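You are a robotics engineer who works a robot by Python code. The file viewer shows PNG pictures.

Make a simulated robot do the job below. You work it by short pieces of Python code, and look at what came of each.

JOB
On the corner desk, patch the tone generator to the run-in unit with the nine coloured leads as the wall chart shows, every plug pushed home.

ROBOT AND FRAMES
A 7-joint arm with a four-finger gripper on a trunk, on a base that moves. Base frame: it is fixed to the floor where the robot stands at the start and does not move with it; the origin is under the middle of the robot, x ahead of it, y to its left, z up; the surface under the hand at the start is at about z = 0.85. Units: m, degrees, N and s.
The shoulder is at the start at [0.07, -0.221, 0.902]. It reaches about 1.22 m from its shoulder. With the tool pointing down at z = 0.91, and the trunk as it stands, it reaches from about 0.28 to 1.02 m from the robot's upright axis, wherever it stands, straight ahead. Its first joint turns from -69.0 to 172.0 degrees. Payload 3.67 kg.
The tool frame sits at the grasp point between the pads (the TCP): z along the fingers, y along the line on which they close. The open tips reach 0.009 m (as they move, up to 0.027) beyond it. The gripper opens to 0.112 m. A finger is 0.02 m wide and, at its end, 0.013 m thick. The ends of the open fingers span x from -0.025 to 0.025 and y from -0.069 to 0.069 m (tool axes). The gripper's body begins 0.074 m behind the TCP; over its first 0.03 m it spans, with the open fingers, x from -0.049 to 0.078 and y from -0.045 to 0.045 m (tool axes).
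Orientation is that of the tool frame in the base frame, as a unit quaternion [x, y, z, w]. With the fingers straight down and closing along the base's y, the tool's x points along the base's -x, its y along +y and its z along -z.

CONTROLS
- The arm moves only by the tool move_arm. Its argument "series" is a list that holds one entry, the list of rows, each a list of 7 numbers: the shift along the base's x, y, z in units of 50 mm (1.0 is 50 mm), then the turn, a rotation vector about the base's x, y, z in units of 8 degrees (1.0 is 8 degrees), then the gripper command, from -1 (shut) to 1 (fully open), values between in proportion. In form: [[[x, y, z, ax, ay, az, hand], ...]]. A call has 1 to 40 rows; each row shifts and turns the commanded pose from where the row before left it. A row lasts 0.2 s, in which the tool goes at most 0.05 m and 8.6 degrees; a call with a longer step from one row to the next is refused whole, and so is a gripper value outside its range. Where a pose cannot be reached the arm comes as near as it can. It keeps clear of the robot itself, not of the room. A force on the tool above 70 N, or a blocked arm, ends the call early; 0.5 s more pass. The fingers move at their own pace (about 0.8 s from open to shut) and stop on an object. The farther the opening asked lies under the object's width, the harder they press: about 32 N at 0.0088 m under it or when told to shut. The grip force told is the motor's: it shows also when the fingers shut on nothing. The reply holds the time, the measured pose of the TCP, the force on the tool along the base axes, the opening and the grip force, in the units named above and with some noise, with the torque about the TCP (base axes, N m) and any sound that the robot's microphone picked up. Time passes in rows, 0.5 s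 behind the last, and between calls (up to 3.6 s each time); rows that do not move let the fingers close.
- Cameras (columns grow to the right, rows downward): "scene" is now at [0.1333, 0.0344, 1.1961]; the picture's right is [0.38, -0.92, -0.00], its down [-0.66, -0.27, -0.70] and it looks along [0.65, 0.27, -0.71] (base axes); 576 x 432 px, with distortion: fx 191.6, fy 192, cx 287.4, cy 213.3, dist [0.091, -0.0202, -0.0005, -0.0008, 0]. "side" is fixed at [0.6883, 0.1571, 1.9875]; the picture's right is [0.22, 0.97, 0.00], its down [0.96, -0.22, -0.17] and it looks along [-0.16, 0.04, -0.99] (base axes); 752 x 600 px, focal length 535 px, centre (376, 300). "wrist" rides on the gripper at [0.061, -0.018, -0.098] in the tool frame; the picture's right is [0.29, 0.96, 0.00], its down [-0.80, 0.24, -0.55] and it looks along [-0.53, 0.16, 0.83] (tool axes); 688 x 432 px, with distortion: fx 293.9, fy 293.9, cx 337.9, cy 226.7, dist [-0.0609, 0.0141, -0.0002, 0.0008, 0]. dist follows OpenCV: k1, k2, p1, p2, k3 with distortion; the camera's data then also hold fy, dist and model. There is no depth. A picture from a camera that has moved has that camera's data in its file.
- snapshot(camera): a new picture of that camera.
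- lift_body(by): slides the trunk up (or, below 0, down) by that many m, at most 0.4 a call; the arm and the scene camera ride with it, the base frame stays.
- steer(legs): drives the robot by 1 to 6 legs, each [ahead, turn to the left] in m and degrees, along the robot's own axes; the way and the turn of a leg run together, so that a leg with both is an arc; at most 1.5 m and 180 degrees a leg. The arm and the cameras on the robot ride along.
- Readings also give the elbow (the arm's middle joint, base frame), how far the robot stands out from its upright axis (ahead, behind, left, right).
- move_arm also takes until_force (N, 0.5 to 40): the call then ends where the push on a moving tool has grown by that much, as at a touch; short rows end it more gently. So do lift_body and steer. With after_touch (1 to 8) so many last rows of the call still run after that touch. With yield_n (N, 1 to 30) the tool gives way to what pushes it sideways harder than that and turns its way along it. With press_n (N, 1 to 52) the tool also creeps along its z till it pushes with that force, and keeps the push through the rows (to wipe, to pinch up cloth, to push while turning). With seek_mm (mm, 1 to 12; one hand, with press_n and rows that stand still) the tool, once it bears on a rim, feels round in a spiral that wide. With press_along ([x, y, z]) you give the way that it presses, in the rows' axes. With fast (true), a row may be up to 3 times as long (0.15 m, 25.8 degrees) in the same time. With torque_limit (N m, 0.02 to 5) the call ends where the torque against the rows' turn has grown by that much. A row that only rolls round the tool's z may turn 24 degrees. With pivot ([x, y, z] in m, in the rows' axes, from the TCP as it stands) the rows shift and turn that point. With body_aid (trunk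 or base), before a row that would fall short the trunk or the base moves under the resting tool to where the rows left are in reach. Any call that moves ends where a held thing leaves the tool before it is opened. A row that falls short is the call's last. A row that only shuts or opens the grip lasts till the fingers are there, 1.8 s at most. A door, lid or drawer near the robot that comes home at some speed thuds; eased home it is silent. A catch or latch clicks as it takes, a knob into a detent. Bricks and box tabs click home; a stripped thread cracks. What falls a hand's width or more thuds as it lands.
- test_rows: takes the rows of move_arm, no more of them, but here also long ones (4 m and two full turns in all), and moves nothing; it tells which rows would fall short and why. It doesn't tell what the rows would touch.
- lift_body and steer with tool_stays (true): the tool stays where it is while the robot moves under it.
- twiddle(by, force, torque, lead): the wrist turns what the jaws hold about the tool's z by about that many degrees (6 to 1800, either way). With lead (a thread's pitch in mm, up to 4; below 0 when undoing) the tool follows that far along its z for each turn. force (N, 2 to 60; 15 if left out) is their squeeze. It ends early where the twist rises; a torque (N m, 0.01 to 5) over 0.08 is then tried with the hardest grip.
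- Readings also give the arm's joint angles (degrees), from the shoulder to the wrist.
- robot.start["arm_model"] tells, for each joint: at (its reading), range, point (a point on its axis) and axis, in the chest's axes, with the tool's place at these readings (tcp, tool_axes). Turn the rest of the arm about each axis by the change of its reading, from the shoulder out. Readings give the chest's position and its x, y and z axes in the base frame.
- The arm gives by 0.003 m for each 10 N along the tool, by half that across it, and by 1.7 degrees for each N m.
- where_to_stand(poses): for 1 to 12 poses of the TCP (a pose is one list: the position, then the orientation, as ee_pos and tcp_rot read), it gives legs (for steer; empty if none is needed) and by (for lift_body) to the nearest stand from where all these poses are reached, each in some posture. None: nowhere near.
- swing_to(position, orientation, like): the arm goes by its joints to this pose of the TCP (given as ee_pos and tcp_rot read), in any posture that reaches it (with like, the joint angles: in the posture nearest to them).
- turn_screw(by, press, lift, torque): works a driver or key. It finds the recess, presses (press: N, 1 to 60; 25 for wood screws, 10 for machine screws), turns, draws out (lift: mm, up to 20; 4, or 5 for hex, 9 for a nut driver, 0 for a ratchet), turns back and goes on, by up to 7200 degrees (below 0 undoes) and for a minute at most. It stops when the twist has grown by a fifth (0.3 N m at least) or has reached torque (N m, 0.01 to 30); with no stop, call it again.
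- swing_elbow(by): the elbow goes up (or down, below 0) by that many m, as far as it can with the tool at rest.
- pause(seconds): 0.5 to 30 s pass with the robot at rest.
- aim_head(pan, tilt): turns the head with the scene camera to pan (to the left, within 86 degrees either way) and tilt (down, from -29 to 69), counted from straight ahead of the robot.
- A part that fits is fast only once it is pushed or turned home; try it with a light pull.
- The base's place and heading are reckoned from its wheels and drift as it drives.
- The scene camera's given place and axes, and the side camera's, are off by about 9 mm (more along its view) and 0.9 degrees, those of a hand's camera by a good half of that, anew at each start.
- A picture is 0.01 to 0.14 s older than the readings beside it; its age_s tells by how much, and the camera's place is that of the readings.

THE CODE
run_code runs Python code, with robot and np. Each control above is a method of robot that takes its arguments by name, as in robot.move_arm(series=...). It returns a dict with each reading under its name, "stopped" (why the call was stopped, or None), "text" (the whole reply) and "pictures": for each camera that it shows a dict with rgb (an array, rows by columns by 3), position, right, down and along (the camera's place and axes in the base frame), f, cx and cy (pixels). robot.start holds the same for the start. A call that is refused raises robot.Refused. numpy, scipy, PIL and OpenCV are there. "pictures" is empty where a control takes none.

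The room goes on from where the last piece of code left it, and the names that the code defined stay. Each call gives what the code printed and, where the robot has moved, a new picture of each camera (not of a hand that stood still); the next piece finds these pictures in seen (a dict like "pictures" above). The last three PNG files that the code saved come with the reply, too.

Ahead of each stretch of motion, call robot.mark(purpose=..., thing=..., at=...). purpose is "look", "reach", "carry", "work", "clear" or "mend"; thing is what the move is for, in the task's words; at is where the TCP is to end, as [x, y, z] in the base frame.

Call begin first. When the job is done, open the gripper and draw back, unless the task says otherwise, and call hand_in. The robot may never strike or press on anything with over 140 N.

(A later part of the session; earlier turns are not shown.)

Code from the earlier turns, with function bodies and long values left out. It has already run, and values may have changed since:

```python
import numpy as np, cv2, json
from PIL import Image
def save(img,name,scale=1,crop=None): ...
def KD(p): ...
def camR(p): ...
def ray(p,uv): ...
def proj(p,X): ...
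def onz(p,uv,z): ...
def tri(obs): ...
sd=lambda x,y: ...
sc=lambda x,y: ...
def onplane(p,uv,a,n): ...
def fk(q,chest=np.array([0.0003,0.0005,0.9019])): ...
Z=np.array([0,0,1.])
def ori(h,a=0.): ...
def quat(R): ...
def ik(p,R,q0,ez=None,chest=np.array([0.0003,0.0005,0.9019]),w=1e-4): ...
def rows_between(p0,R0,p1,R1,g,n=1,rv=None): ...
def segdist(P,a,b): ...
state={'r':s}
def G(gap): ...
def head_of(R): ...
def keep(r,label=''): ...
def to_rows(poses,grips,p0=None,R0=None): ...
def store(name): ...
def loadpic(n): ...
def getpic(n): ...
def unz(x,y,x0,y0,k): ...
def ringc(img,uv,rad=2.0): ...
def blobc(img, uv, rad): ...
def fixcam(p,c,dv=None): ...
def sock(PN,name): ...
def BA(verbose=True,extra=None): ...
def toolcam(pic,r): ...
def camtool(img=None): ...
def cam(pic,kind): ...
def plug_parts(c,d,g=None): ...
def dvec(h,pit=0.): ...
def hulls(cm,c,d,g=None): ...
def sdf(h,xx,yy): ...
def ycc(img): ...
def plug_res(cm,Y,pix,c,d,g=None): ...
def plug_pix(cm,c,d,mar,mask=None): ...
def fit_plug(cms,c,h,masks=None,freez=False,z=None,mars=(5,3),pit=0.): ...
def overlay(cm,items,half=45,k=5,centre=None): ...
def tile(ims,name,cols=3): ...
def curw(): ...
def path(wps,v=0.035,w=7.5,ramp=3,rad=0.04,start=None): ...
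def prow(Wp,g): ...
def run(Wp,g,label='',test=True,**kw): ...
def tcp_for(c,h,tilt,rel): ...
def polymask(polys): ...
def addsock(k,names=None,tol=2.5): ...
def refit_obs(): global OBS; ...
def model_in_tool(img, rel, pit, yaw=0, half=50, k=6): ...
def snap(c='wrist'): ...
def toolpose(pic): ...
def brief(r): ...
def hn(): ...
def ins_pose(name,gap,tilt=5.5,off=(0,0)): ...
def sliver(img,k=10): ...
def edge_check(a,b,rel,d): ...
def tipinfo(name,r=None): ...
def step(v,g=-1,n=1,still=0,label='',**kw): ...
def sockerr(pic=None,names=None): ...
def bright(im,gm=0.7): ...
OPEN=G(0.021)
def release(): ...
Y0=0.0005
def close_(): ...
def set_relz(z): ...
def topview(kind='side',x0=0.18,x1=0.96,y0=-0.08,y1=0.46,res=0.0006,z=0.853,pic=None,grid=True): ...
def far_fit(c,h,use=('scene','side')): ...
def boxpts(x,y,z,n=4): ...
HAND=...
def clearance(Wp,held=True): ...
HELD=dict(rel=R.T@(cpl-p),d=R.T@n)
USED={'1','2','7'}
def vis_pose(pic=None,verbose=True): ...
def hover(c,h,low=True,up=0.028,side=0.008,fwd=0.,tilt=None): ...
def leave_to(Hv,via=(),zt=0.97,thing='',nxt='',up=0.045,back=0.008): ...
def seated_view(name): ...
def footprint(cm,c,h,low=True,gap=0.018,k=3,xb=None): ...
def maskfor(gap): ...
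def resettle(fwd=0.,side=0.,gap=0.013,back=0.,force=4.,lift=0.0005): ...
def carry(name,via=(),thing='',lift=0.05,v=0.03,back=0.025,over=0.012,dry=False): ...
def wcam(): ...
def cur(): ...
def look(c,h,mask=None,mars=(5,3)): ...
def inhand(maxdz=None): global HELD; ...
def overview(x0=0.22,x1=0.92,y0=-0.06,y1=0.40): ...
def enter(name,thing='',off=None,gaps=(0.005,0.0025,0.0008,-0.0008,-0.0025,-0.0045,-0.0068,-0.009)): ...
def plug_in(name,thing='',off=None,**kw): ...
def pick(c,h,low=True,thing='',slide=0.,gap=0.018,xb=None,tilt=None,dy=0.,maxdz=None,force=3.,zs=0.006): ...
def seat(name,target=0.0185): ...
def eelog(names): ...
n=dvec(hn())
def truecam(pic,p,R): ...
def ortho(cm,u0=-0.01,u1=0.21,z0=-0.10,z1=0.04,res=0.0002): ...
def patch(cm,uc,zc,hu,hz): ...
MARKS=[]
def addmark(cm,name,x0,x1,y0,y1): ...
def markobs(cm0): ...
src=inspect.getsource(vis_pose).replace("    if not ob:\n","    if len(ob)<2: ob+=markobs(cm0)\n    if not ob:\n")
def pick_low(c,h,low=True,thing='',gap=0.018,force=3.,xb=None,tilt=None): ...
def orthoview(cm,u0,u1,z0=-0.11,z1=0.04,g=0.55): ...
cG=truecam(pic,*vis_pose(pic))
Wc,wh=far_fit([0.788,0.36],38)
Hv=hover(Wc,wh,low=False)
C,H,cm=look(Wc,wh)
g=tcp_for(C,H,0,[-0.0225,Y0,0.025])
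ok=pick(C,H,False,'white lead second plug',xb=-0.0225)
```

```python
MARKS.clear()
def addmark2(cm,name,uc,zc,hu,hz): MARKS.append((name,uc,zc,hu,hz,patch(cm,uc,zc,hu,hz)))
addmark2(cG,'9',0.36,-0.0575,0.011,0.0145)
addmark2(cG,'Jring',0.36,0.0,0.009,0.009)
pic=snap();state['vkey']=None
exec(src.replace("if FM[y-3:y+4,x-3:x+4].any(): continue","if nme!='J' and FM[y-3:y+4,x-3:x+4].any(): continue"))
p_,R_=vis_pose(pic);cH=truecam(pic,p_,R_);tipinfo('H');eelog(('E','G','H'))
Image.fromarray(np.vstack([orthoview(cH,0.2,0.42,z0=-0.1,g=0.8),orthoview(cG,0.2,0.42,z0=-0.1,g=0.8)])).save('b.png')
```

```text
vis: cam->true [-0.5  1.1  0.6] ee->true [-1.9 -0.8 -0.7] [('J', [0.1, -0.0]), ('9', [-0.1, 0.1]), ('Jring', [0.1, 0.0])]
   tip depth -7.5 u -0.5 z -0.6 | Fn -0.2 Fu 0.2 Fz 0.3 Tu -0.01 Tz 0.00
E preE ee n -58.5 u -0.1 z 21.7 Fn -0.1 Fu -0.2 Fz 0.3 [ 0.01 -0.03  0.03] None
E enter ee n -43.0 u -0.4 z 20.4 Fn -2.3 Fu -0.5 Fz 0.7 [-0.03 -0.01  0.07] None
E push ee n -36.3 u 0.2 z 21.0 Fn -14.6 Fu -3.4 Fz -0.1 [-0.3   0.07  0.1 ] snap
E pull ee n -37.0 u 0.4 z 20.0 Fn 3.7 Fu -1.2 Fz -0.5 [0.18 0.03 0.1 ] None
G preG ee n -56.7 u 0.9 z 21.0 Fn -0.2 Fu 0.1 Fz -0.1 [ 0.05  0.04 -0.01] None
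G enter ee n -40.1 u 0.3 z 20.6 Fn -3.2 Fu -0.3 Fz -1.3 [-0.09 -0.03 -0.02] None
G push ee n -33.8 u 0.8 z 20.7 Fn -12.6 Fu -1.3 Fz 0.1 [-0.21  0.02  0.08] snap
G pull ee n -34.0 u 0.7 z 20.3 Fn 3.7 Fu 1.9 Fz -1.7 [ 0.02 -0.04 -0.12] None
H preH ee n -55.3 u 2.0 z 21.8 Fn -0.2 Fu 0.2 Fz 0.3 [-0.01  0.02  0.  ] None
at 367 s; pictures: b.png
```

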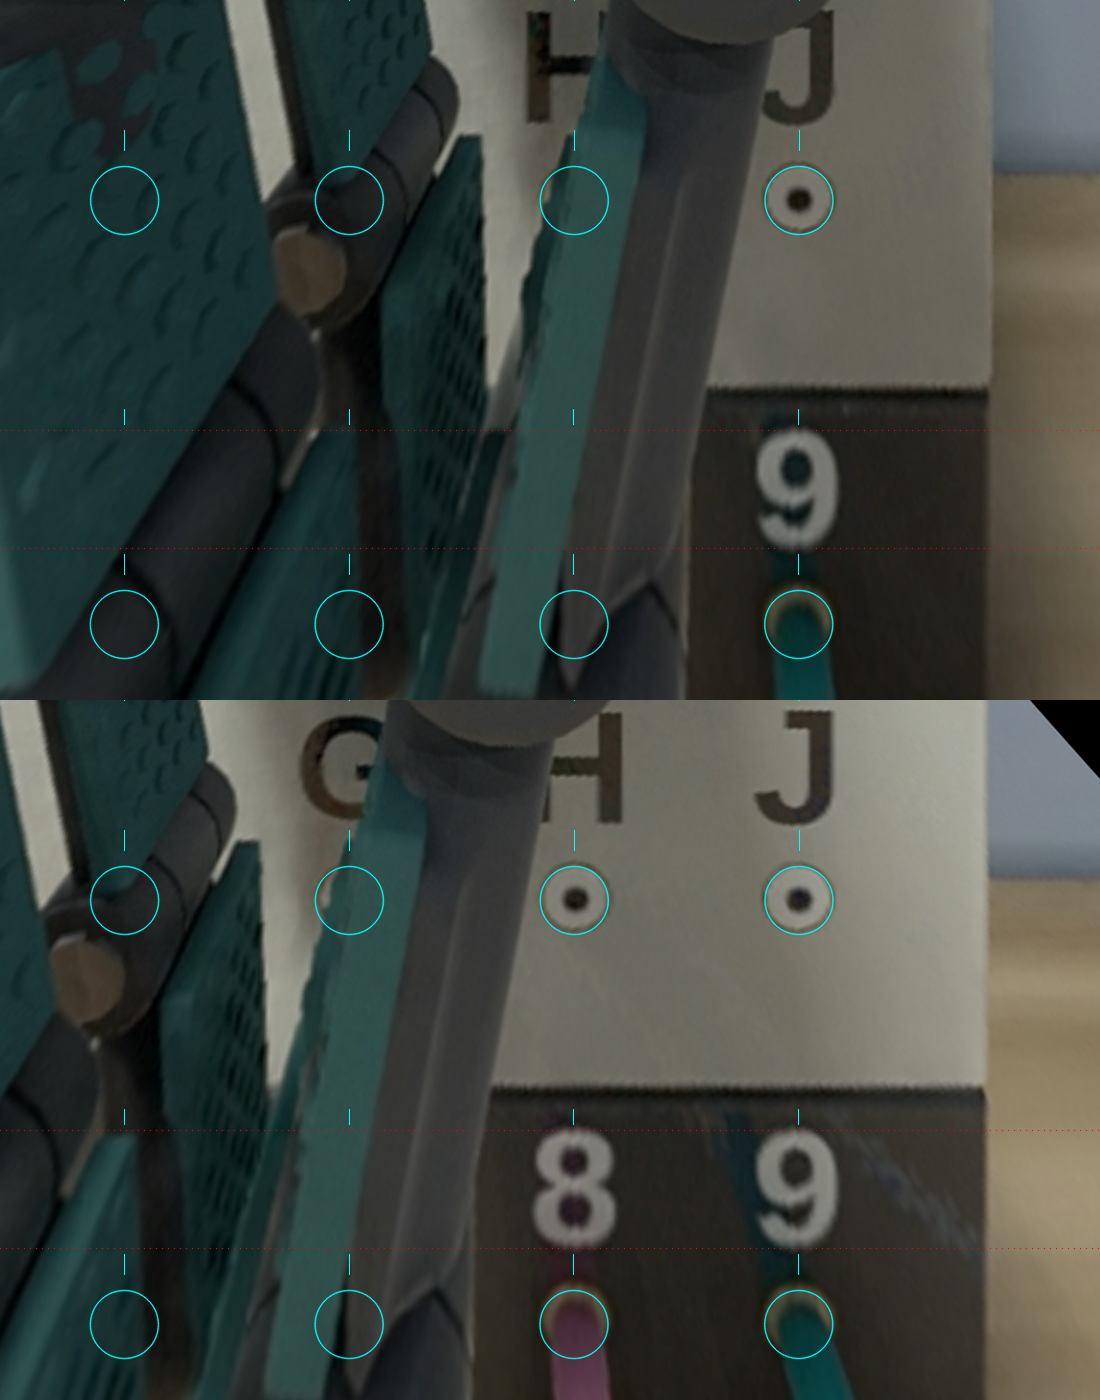

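```python
ok=plug_in('H','white lead second plug into socket H',off=(-0.0002,-0.0011))
Pc,ph=far_fit([0.85,0.244],18)
c0=curw();Hv=hover(Pc,ph,low=False);a=c0+np.r_[-n*0.008+Z*0.04,0,0];b=Hv.copy();b[2]=0.98;g=Hv.copy();g[2]=0.876
Wp=path([a,[0.69,0.20,1.05,65,0],b,Hv,g],v=0.04,rad=0.05);print(Hv,len(Wp),clearance(Wp,False))
print(robot.test_rows(series=[prow(Wp,OPEN)[:40]])['text'])
```

```text
t 368.8 pos [0.5792 0.2657 0.9955] (ee-0.1+1.2+0.6) h 94.4 tilt -0.4 roll -0.0 F [-1.6, -3.9, -0.9] T [-0.19, 0.05, 0.12] gap 0.0092 grip 31.6 stop: None
   q [130.4, 1.7, 80.2, 87.4, -49.3, -85.7, -14.0] elz 1.23 chz 0.900 {}
   tip depth 7.2 u -0.4 z -2.2 | Fn -3.8 Fu -1.9 Fz -0.9 Tu -0.19 Tz 0.12
   tip depth 7.2 u -0.4 z -2.2 | Fn -3.8 Fu -1.9 Fz -0.9 Tu -0.19 Tz 0.12
t 370.3 pos [0.5788 0.2716 0.9963] (ee+0.4+0.6-0.3) h 94.5 tilt -0.7 roll -0.0 F [-2.6, -16.5, 0.8] T [-0.28, 0.07, 0.11] gap 0.0092 grip 31.7 stop: None
   q [130.5, 0.7, 80.0, 86.4, -49.0, -86.0, -14.1] elz 1.23 chz 0.901 {'mean force': [-3.05, -16.49, 0.75], 'heard': 'snap'}
   tip depth 13.0 u -0.4 z -1.7 | Fn -16.2 Fu -4.2 Fz 0.8 Tu -0.27 Tz 0.11
t 371.4 pos [0.5787 0.2716 0.9957] (ee+0.4+0.4-0.0) h 94.4 tilt -0.2 roll -0.2 F [-2.7, 3.3, -2.8] T [-0.11, 0.0, 0.09] gap 0.0092 grip 31.6 stop: None
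   q [129.9, 1.3, 80.6, 87.1, -49.8, -85.8, -13.5] elz 1.23 chz 0.903 {'mean force': [-1.9, 2.67, -2.94]}
   tip depth 13.3 u -0.4 z -1.8 | Fn 2.8 Fu -1.7 Fz -2.9 Tu -0.11 Tz 0.09
HOME
far fit [0.8482 0.2442 0.8553] h 19.4 err 4.0
[ 0.8301  0.2293  0.9045 19.4336  0.    ] 16 [ 10  16  30  45  60  70  81  96 105  97  77  58  51  45  26  19]
every row is in reach
at 371 s; pictures: scene, wrist, side, a.png
```

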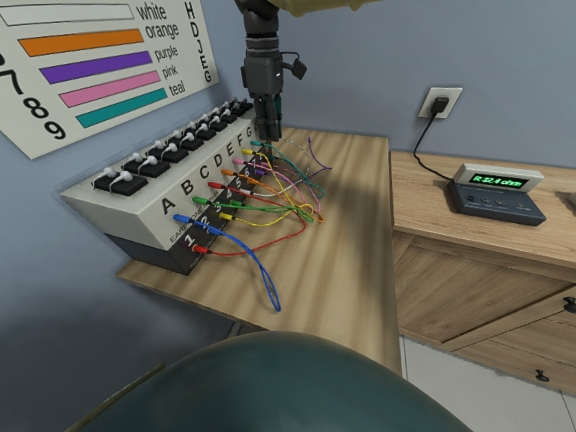

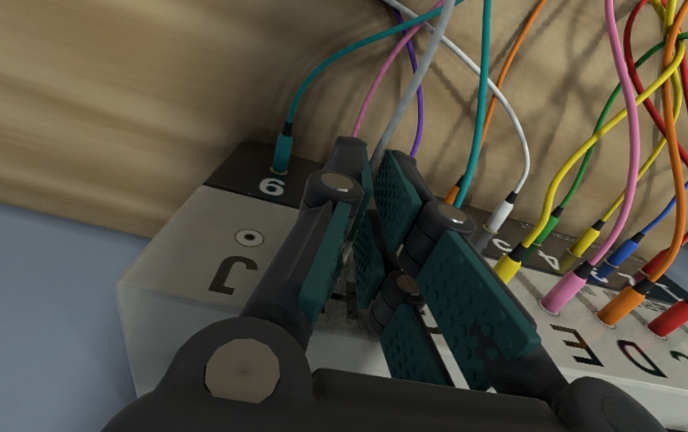

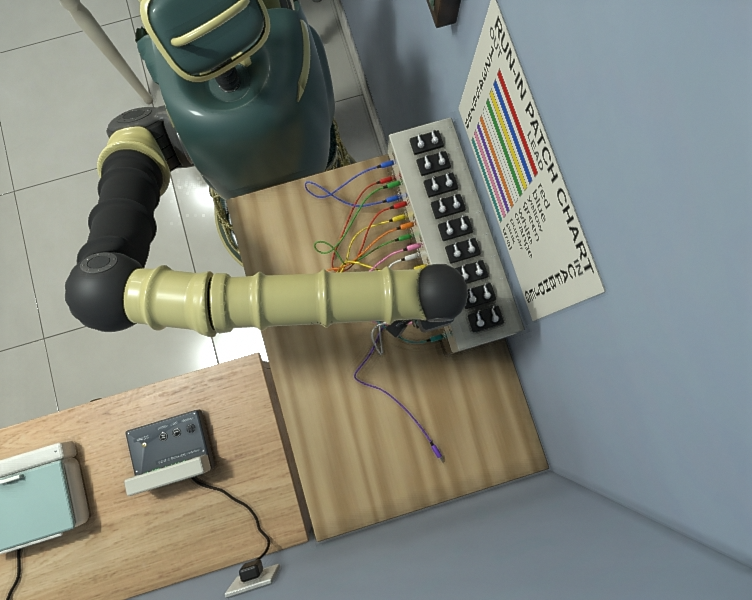

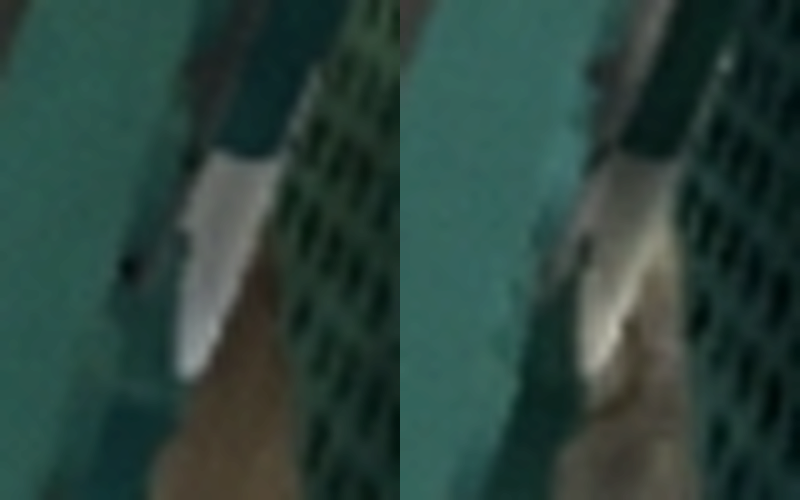

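```python
Hv=hover(Pc,ph,low=False)
r=leave_to(Hv,via=[[0.69,0.215,1.05,65,0]],zt=0.98,thing='white lead second plug',nxt='purple lead second plug',up=0.04)
C,H,cm=look(Pc,ph)
tile([footprint(cm,C,H,False,k=3),seated_view('H')],'a.png');print(state['r']['elbow'])
```

```text
clear [ 10  15  27  39  50  58  72  91 100  94  74  56  51  51  47]
t 372.4 pos [0.5794 0.2704 0.9957] (ee-0.6+0.4+0.8) h 94.2 tilt -0.2 roll -0.2 F [0.1, 0.6, -0.7] T [-0.03, 0.0, 0.02] gap 0.0204 grip 0.1 stop: None
   q [129.9, 1.4, 80.6, 87.1, -49.9, -85.6, -13.5] elz 1.23 chz 0.903 {'mean force': [-0.38, 0.85, -0.05]}
t 375.9 pos [0.831  0.2281 0.9053] (ee-0.5+0.4-0.5) h 19.5 tilt -0.1 roll -0.2 F [0.4, -0.6, -0.7] T [-0.01, -0.02, 0.0] gap 0.0204 grip 0.1 stop: None
   q [122.1, -6.2, 59.7, 57.6, -45.2, -83.1, 32.6] elz 1.16 chz 0.903 {}
plug [0.8488 0.246  0.8553] h 18.7 err 2.0 moved [0.6 1.8 0. ] in tool [-0.0228  0.0111  0.05  ]
[0.5126, -0.1324, 1.1604]
at 376 s; pictures: scene, wrist, side, a.png
```

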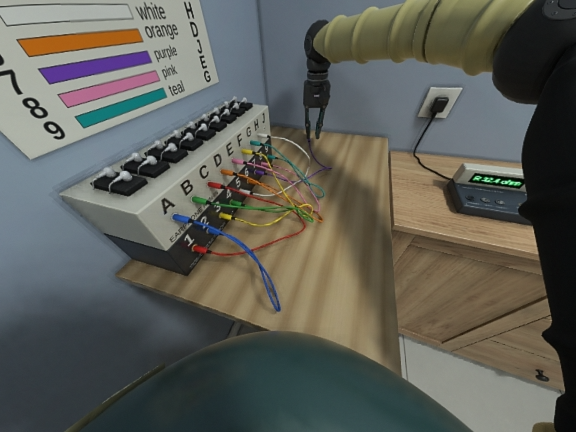

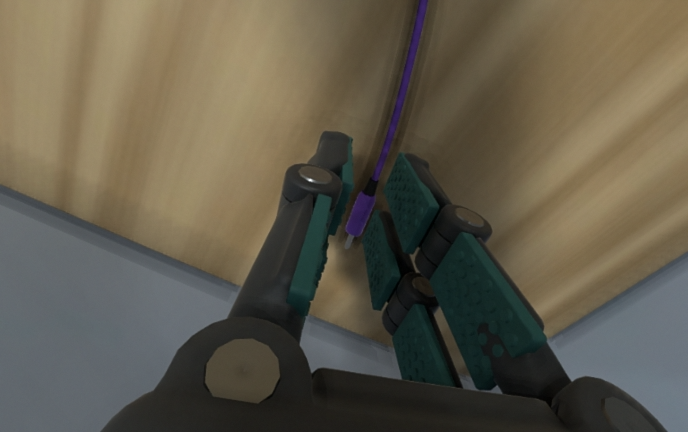

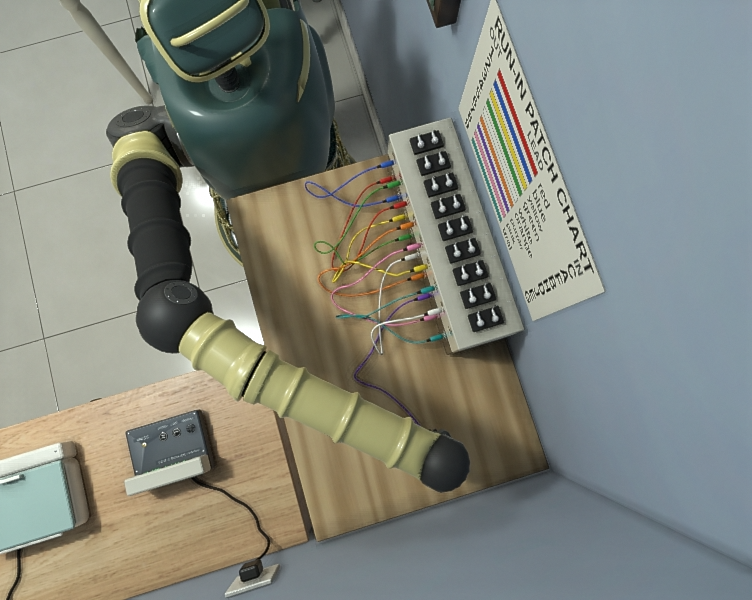

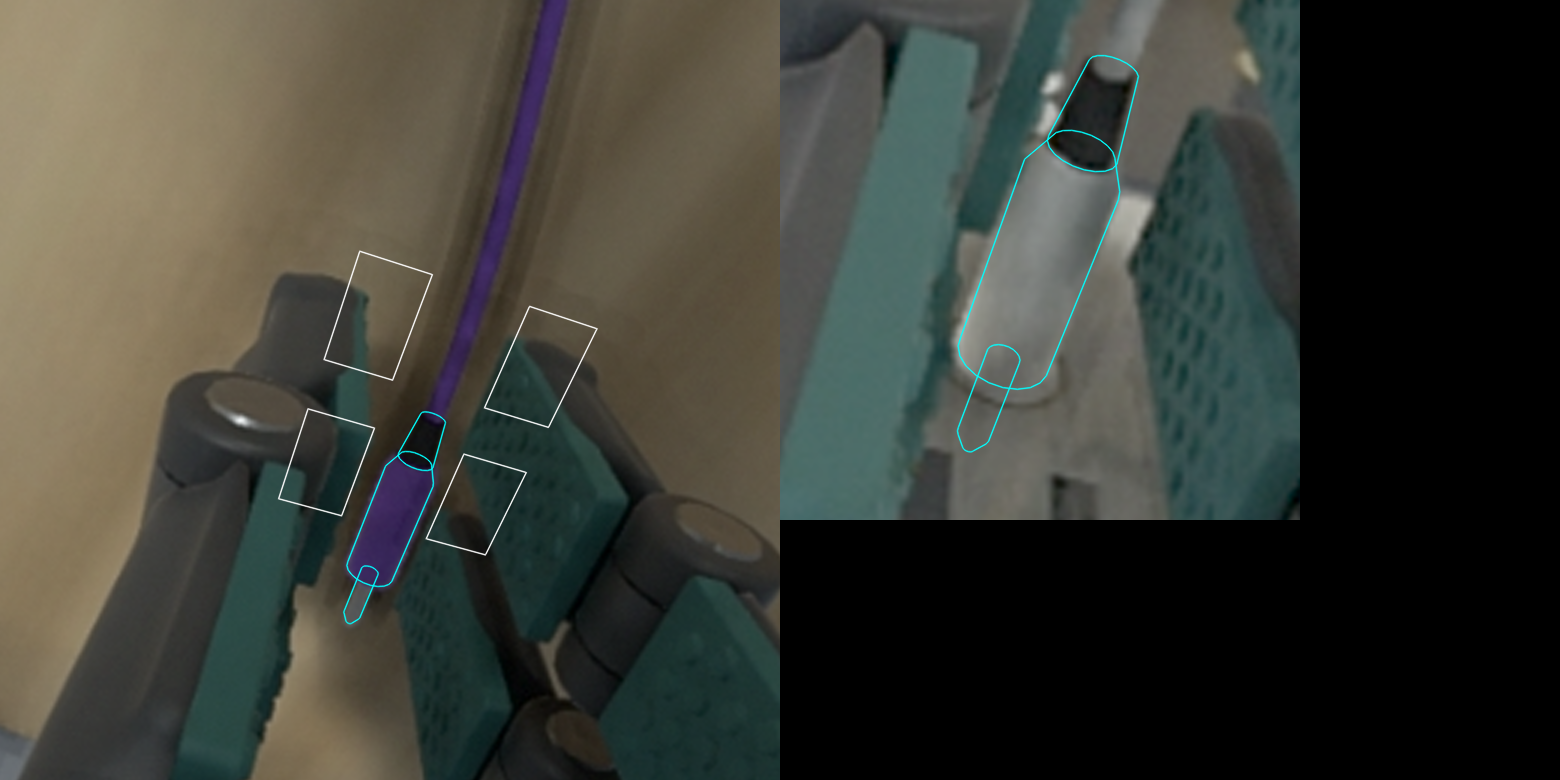

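```python
ok=pick(C,H,False,'purple lead second plug',xb=-0.0225);print(ok,HELD)
if ok: carry('J',[[0.76,0.17,1.01,50,0],[0.645,0.18,1.035,90,0]],thing='purple lead second plug to socket J',lift=0.05,over=0.006,dry=True)
```

```text
t 379.3 pos [0.8282 0.2383 0.8762] (ee+0.2+0.2+0.9) h 18.6 tilt -0.0 roll 0.3 F [-0.6, -0.4, 0.3] T [-0.01, 0.01, -0.05] gap 0.0178 grip 0.1 stop: stopped in row 15: the force on the tool changed by as much as was asked; the commanded pose now lies on the row's line, as far along as the tool got
   q [120.7, -6.7, 59.4, 58.7, -45.7, -80.9, 34.7] elz 1.15 chz 0.903 {'stopped in row 15': "the force on the tool changed by as much as was asked; the commanded pose now lies on the row's line, as far along as the tool got"}
   touch dz -0.3
   in hand [-22.1015  -0.5725  20.923 ] yaw 0.6 err 1.7 moved [ 0.5 -1.1  0. ]
   z by vision 20.9 by touch 21.5
rel [-22.4146   0.5     21.3781]
t 379.9 pos [0.8282 0.2382 0.8761] (ee+0.3+0.2+1.0) h 18.6 tilt -0.0 roll 0.4 F [0.9, 0.5, 1.0] T [0.02, 0.0, 0.0] gap 0.0099 grip 32.0 stop: None
   q [120.6, -6.7, 59.4, 58.7, -45.7, -80.9, 34.7] elz 1.15 chz 0.903 {'mean force': [0.12, -0.07, 0.68]}
True {'rel': array([-0.0224,  0.0005,  0.0214]), 'd': array([-1.,  0.,  0.])}
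clear [ 23  37  55  64  77  92 108 119 113 109  91  77  63  40  18   5   0] tilt 0.0
not run
at 380 s; pictures: scene, wrist, side, a.png
```

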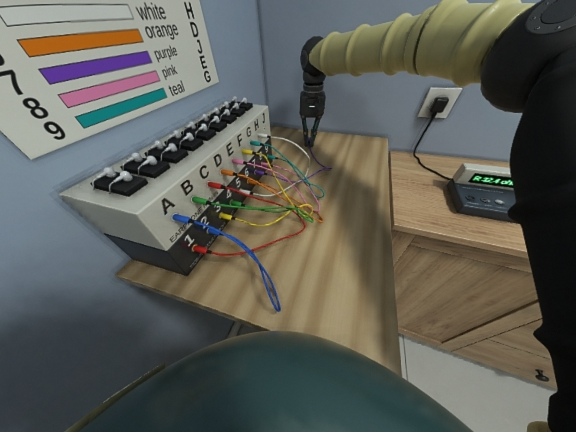

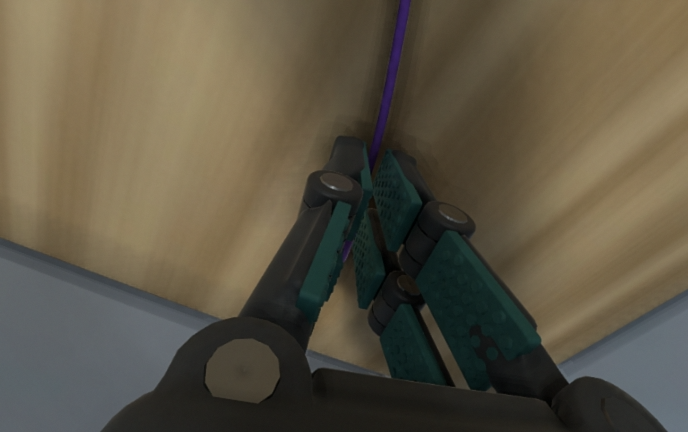

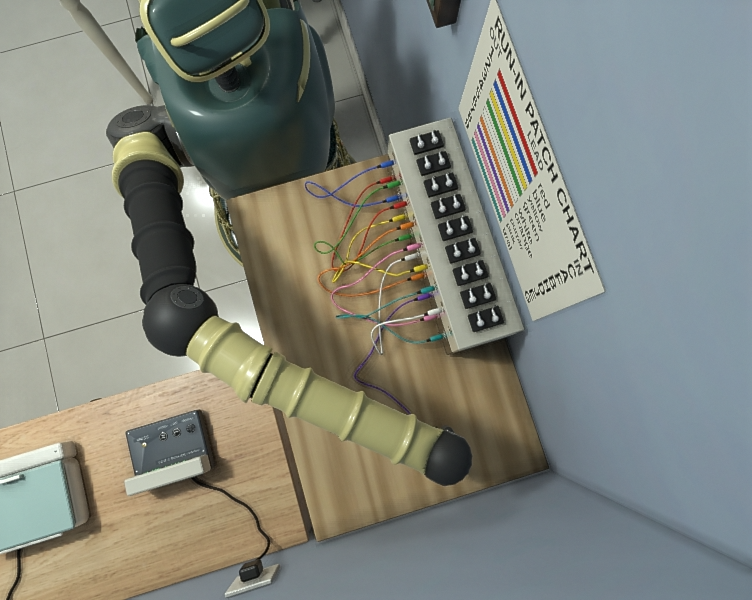

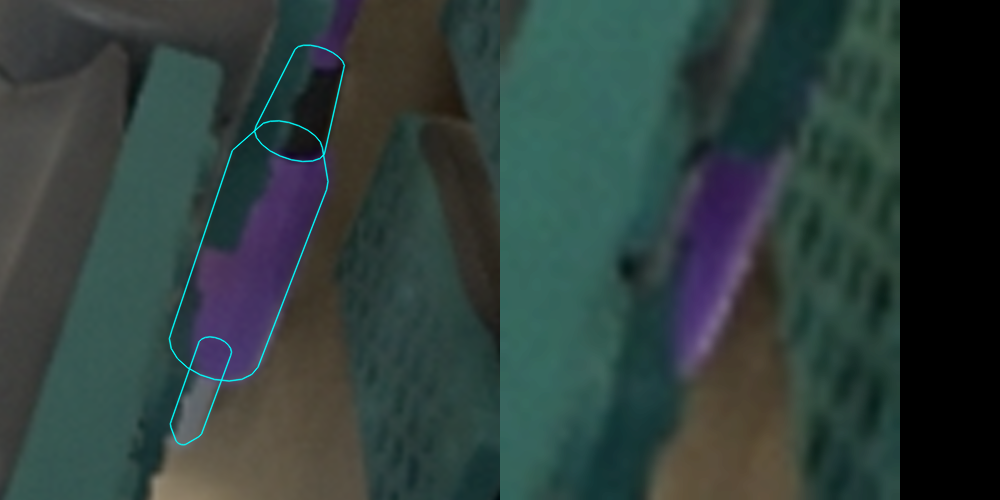

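```python
MARKS.clear()
addmark2(cH,'corner',0.395,-0.037,0.008,0.008)
addmark2(cG,'Jhook',0.354,0.019,0.005,0.007)
r=carry('J',[[0.76,0.16,1.01,50,0],[0.645,0.175,1.04,90,0]],thing='purple lead second plug to socket J',lift=0.05,over=0.006)
pic=snap();cJ=truecam(pic,*cur());eelog(('H','J'))
Image.fromarray(np.vstack([orthoview(cJ,0.15,0.42,z0=-0.1,g=0.8),orthoview(cH,0.15,0.42,z0=-0.1,g=0.8)])).save('b.png')
```

```text
clear [ 23  38  56  65  78  92 109 126 120 114  96  82  64  40  19   5   0] tilt 0.0
t 383.6 pos [0.6246 0.2524 0.9992] (ee+0.0-0.2+0.6) h 93.9 tilt 0.3 roll 0.0 F [-0.5, 0.0, -0.4] T [0.01, -0.01, 0.02] gap 0.0099 grip 31.6 stop: None
   q [129.5, 2.1, 77.9, 83.3, -49.5, -86.2, -18.4] elz 1.23 chz 0.902 {}
   vis: cam->true [-1.  -0.6 -0.6] ee->true [-1.  -0.3 -1.8] [('corner', [0.1, 0.2]), ('Jhook', [0.0, -0.2])]
   tip depth -8.9 u -1.7 z 1.1 | Fn 0.0 Fu -0.5 Fz -0.4 Tu 0.01 Tz 0.02
H preH ee n -55.3 u 2.0 z 21.8 Fn -0.2 Fu 0.2 Fz 0.3 [-0.01  0.02  0.  ] None
H enter ee n -39.9 u 0.3 z 20.3 Fn -3.8 Fu -1.9 Fz -0.9 [-0.19  0.05  0.12] None
H push ee n -34.7 u 0.8 z 20.2 Fn -16.2 Fu -4.2 Fz 0.8 [-0.28  0.07  0.11] snap
H pull ee n -34.9 u 0.7 z 19.9 Fn 2.8 Fu -1.7 Fz -2.9 [-0.11  0.    0.09] None
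J preJ ee n -57.9 u -0.3 z 24.0 Fn 0.0 Fu -0.5 Fz -0.4 [ 0.01 -0.01  0.02] None
at 384 s; pictures: scene, wrist, side, a.png, b.png
```

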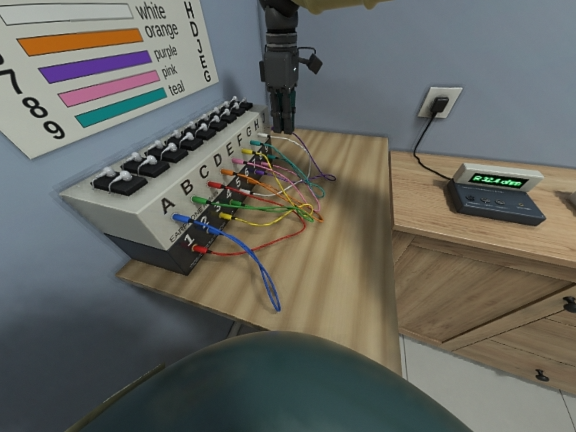

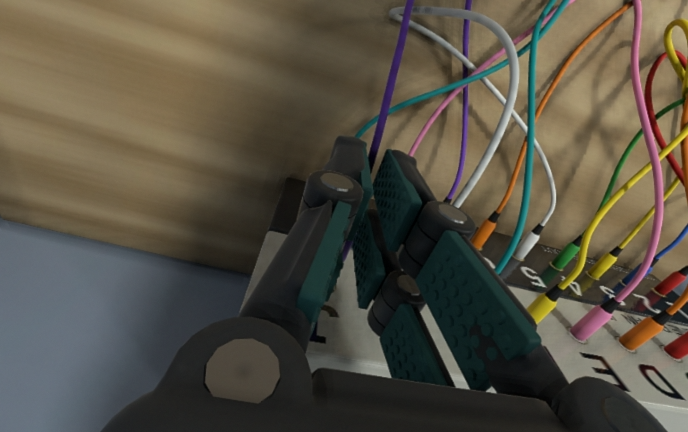

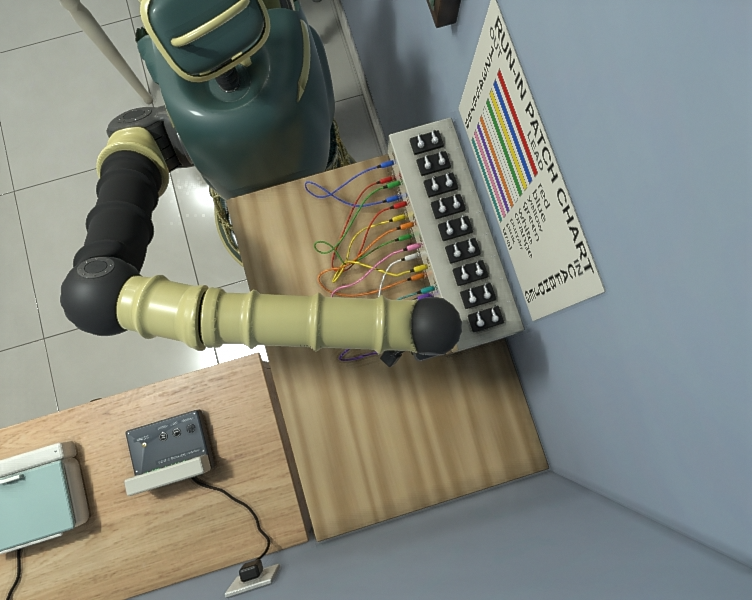

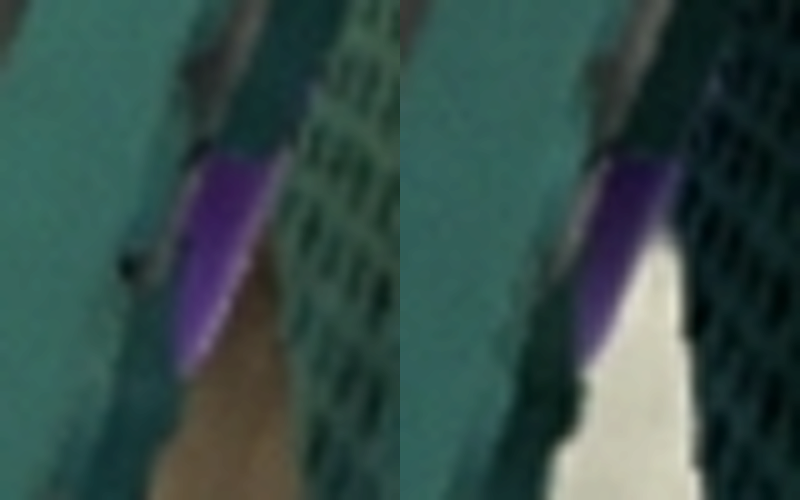

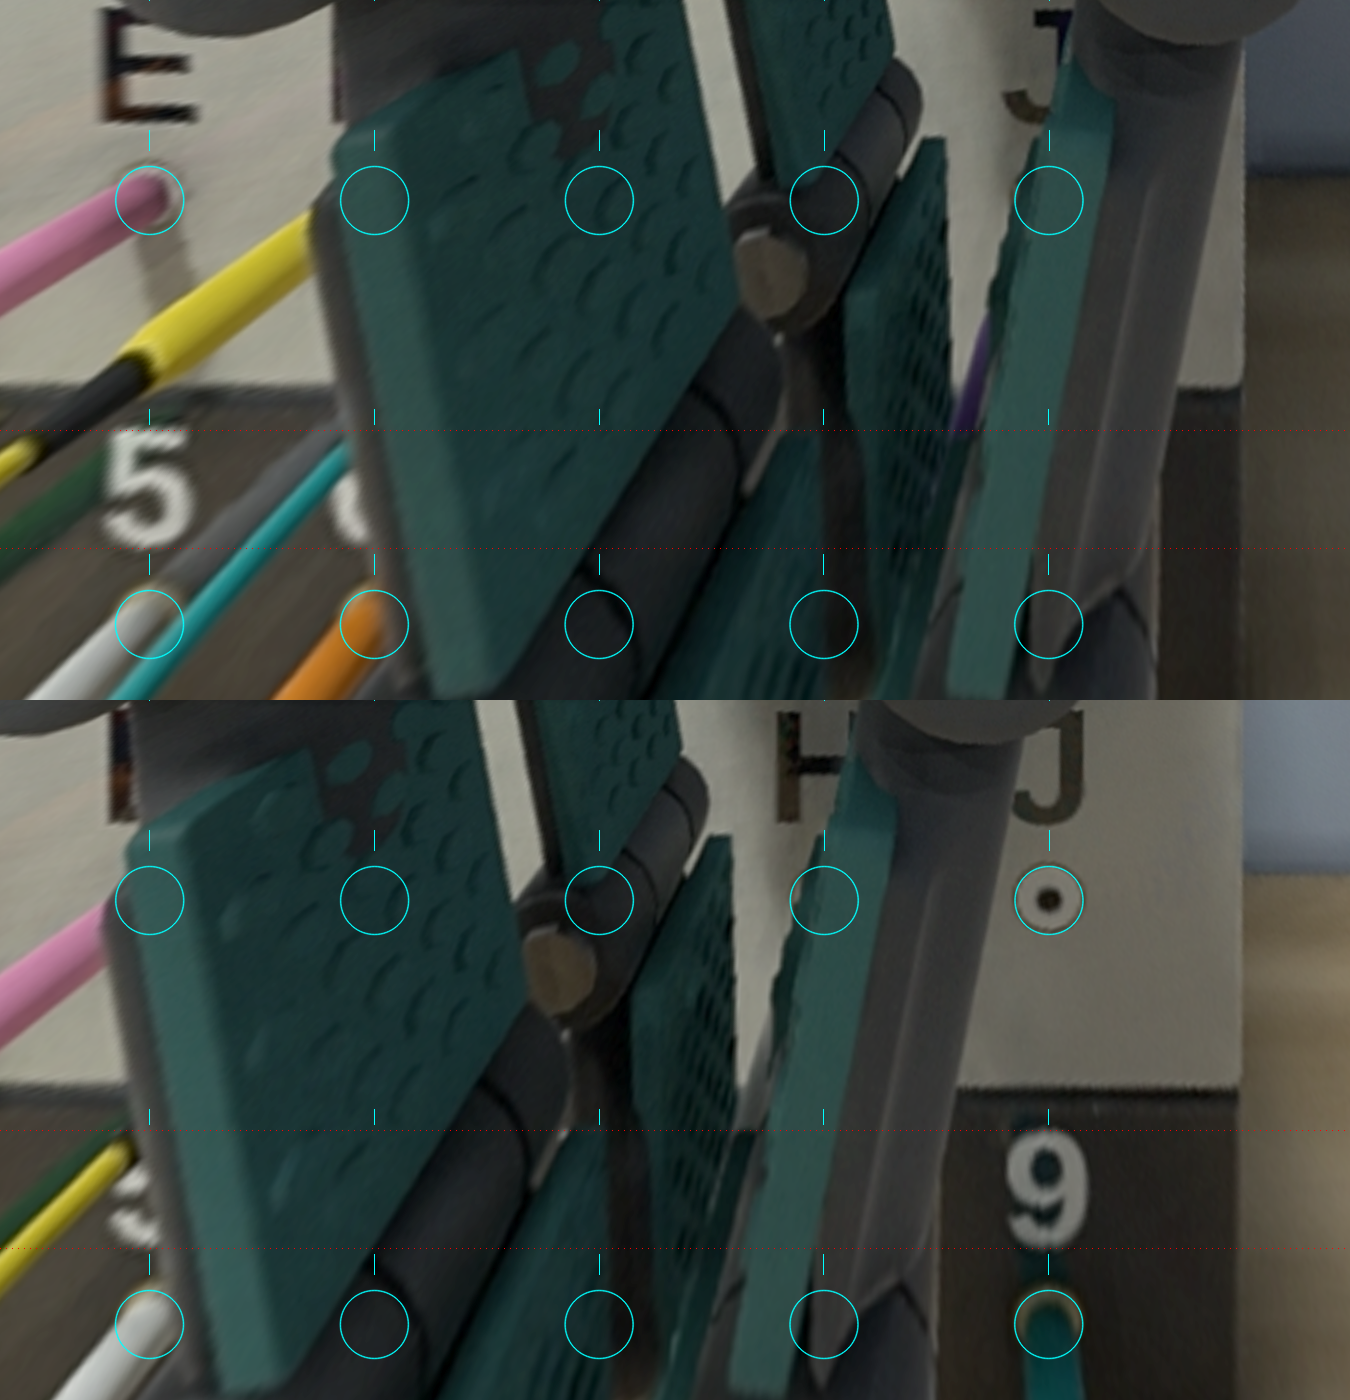

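```python
ok=plug_in('J','purple lead second plug into socket J',off=(-0.0003,-0.0011),gaps=(0.006,0.004,0.0022,0.0007,-0.0008,-0.0025,-0.0045,-0.0068,-0.009));print(sorted(USED))
```

```text
t 386.3 pos [0.6236 0.2705 0.9952] (ee+1.4-0.2+1.9) h 94.5 tilt -0.2 roll -0.1 F [-1.4, 0.4, -0.3] T [0.01, 0.03, 0.03] gap 0.0099 grip 31.7 stop: stopped in row 9: the force on the tool changed by as much as was asked; the commanded pose now lies on the row's line, as far along as the tool got
   q [129.5, 0.1, 77.6, 81.5, -49.3, -86.2, -19.0] elz 1.23 chz 0.902 {'stopped in row 9': "the force on the tool changed by as much as was asked; the commanded pose now lies on the row's line, as far along as the tool got"}
   tip depth 9.5 u -0.8 z -2.1 | Fn 0.5 Fu -1.4 Fz -0.3 Tu 0.01 Tz 0.03
   tip depth 9.5 u -0.8 z -2.1 | Fn 0.5 Fu -1.4 Fz -0.3 Tu 0.01 Tz 0.03
t 387.7 pos [0.6231 0.2754 0.9958] (ee+0.9-0.2+0.9) h 94.6 tilt -0.5 roll -0.0 F [-3.3, -10.7, 2.3] T [-0.14, 0.08, 0.1] gap 0.0099 grip 31.8 stop: None
   q [129.5, -0.8, 77.5, 80.5, -49.0, -86.6, -19.2] elz 1.23 chz 0.903 {'mean force': [-2.54, -10.93, 3.01], 'heard': 'snap'}
   tip depth 14.4 u -1.0 z -1.8 | Fn -10.7 Fu -3.3 Fz 3.0 Tu -0.13 Tz 0.10
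t 388.8 pos [0.6232 0.2751 0.9954] (ee+0.7-0.1+0.9) h 94.6 tilt 0.1 roll -0.1 F [-1.9, 2.3, 2.2] T [0.09, 0.07, 0.07] gap 0.0099 grip 31.4 stop: None
   q [129.6, -0.3, 77.5, 81.0, -49.0, -86.0, -19.1] elz 1.23 chz 0.902 {'mean force': [-1.17, 1.9, 2.24]}
   tip depth 14.3 u -1.0 z -1.6 | Fn 2.0 Fu -1.0 Fz 2.2 Tu 0.09 Tz 0.07
HOME
['1', '2', '3', '4', '5', '6', '7', '8', '9', 'A', 'B', 'C', 'D', 'E', 'F', 'G', 'H', 'J']
at 389 s; pictures: scene, wrist, side, a.png
```

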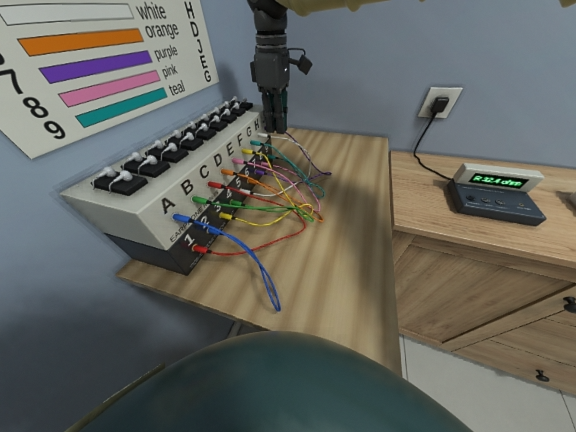

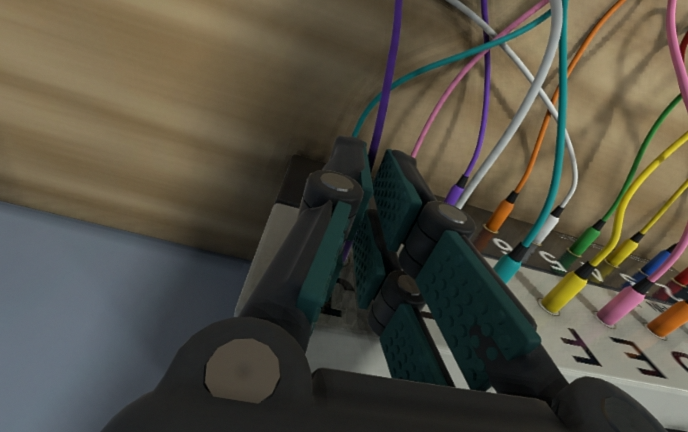

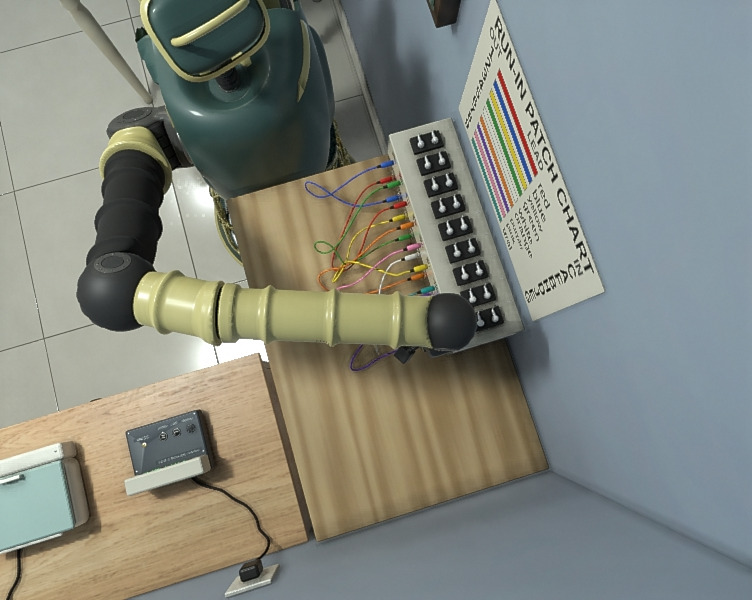

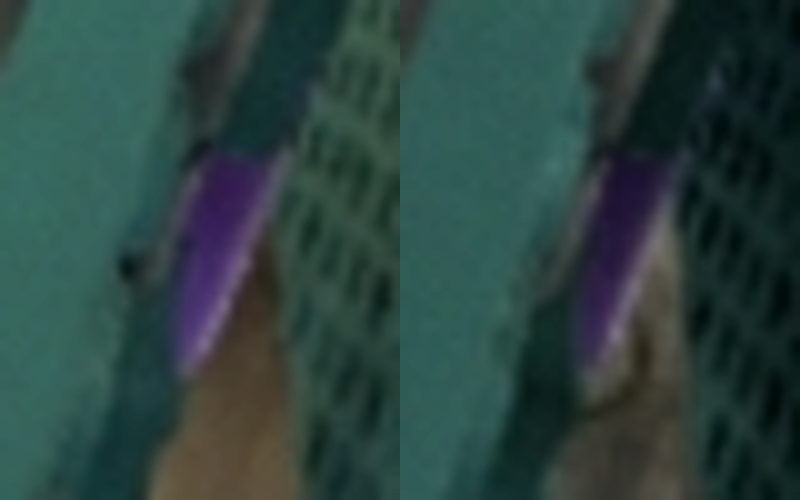

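```python
c0=curw();a=c0+np.r_[-n*0.008+Z*0.04,0,0];end=[0.46,0.06,1.09,94,0]
wps=[a,[0.61,0.19,1.08,94,0],end]
Wp=path(wps,v=0.04,rad=0.05);print(clearance(Wp,False),robot.test_rows(series=[prow(Wp,OPEN)])['text'])
robot.mark(purpose='clear',thing='purple lead second plug',at=end[:3])
release();state['relpic']=snap();state['relpose']=cur()
Wp=path(wps,v=0.04,rad=0.05);gs=[OPEN if x[2]<1.055 else 1.0 for x in Wp]
rows=prow(Wp,gs);state['near']=False
r=keep(robot.move_arm(series=[rows]),'away')
tile([seated_view('J')],'a.png')
save(bright(snap()['rgb'],0.8),'b.png',3.2,(120,170,560,400))
Image.fromarray(topview(x0=0.17,x1=0.72,y0=0.04,y1=0.46,res=0.00038)).save('c.png')
```

```text
[ 10  15  32  62  94 120 141 162 184 201 212 215] every row is in reach
t 389.4 pos [0.6241 0.2737 0.9943] (ee+0.8+0.8+0.3) h 94.5 tilt -0.5 roll -0.3 F [0.8, -0.1, 0.4] T [-0.03, 0.02, 0.01] gap 0.021 grip 0.0 stop: None
   q [129.7, -0.4, 77.3, 81.1, -49.1, -86.1, -19.1] elz 1.23 chz 0.902 {'mean force': [-0.86, 1.0, 0.47]}
t 392.3 pos [0.4611 0.0596 1.0912] (ee-0.6-0.0+0.4) h 93.7 tilt 0.5 roll -0.1 F [0.8, 0.5, -0.2] T [-0.01, -0.04, 0.03] gap 0.112 grip 0.0 stop: None
   q [141.9, 25.6, 83.9, 110.3, -40.5, -90.0, -11.4] elz 1.28 chz 0.902 {}
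at 392 s; pictures: scene, wrist, side, a.png, b.png, c.png
```

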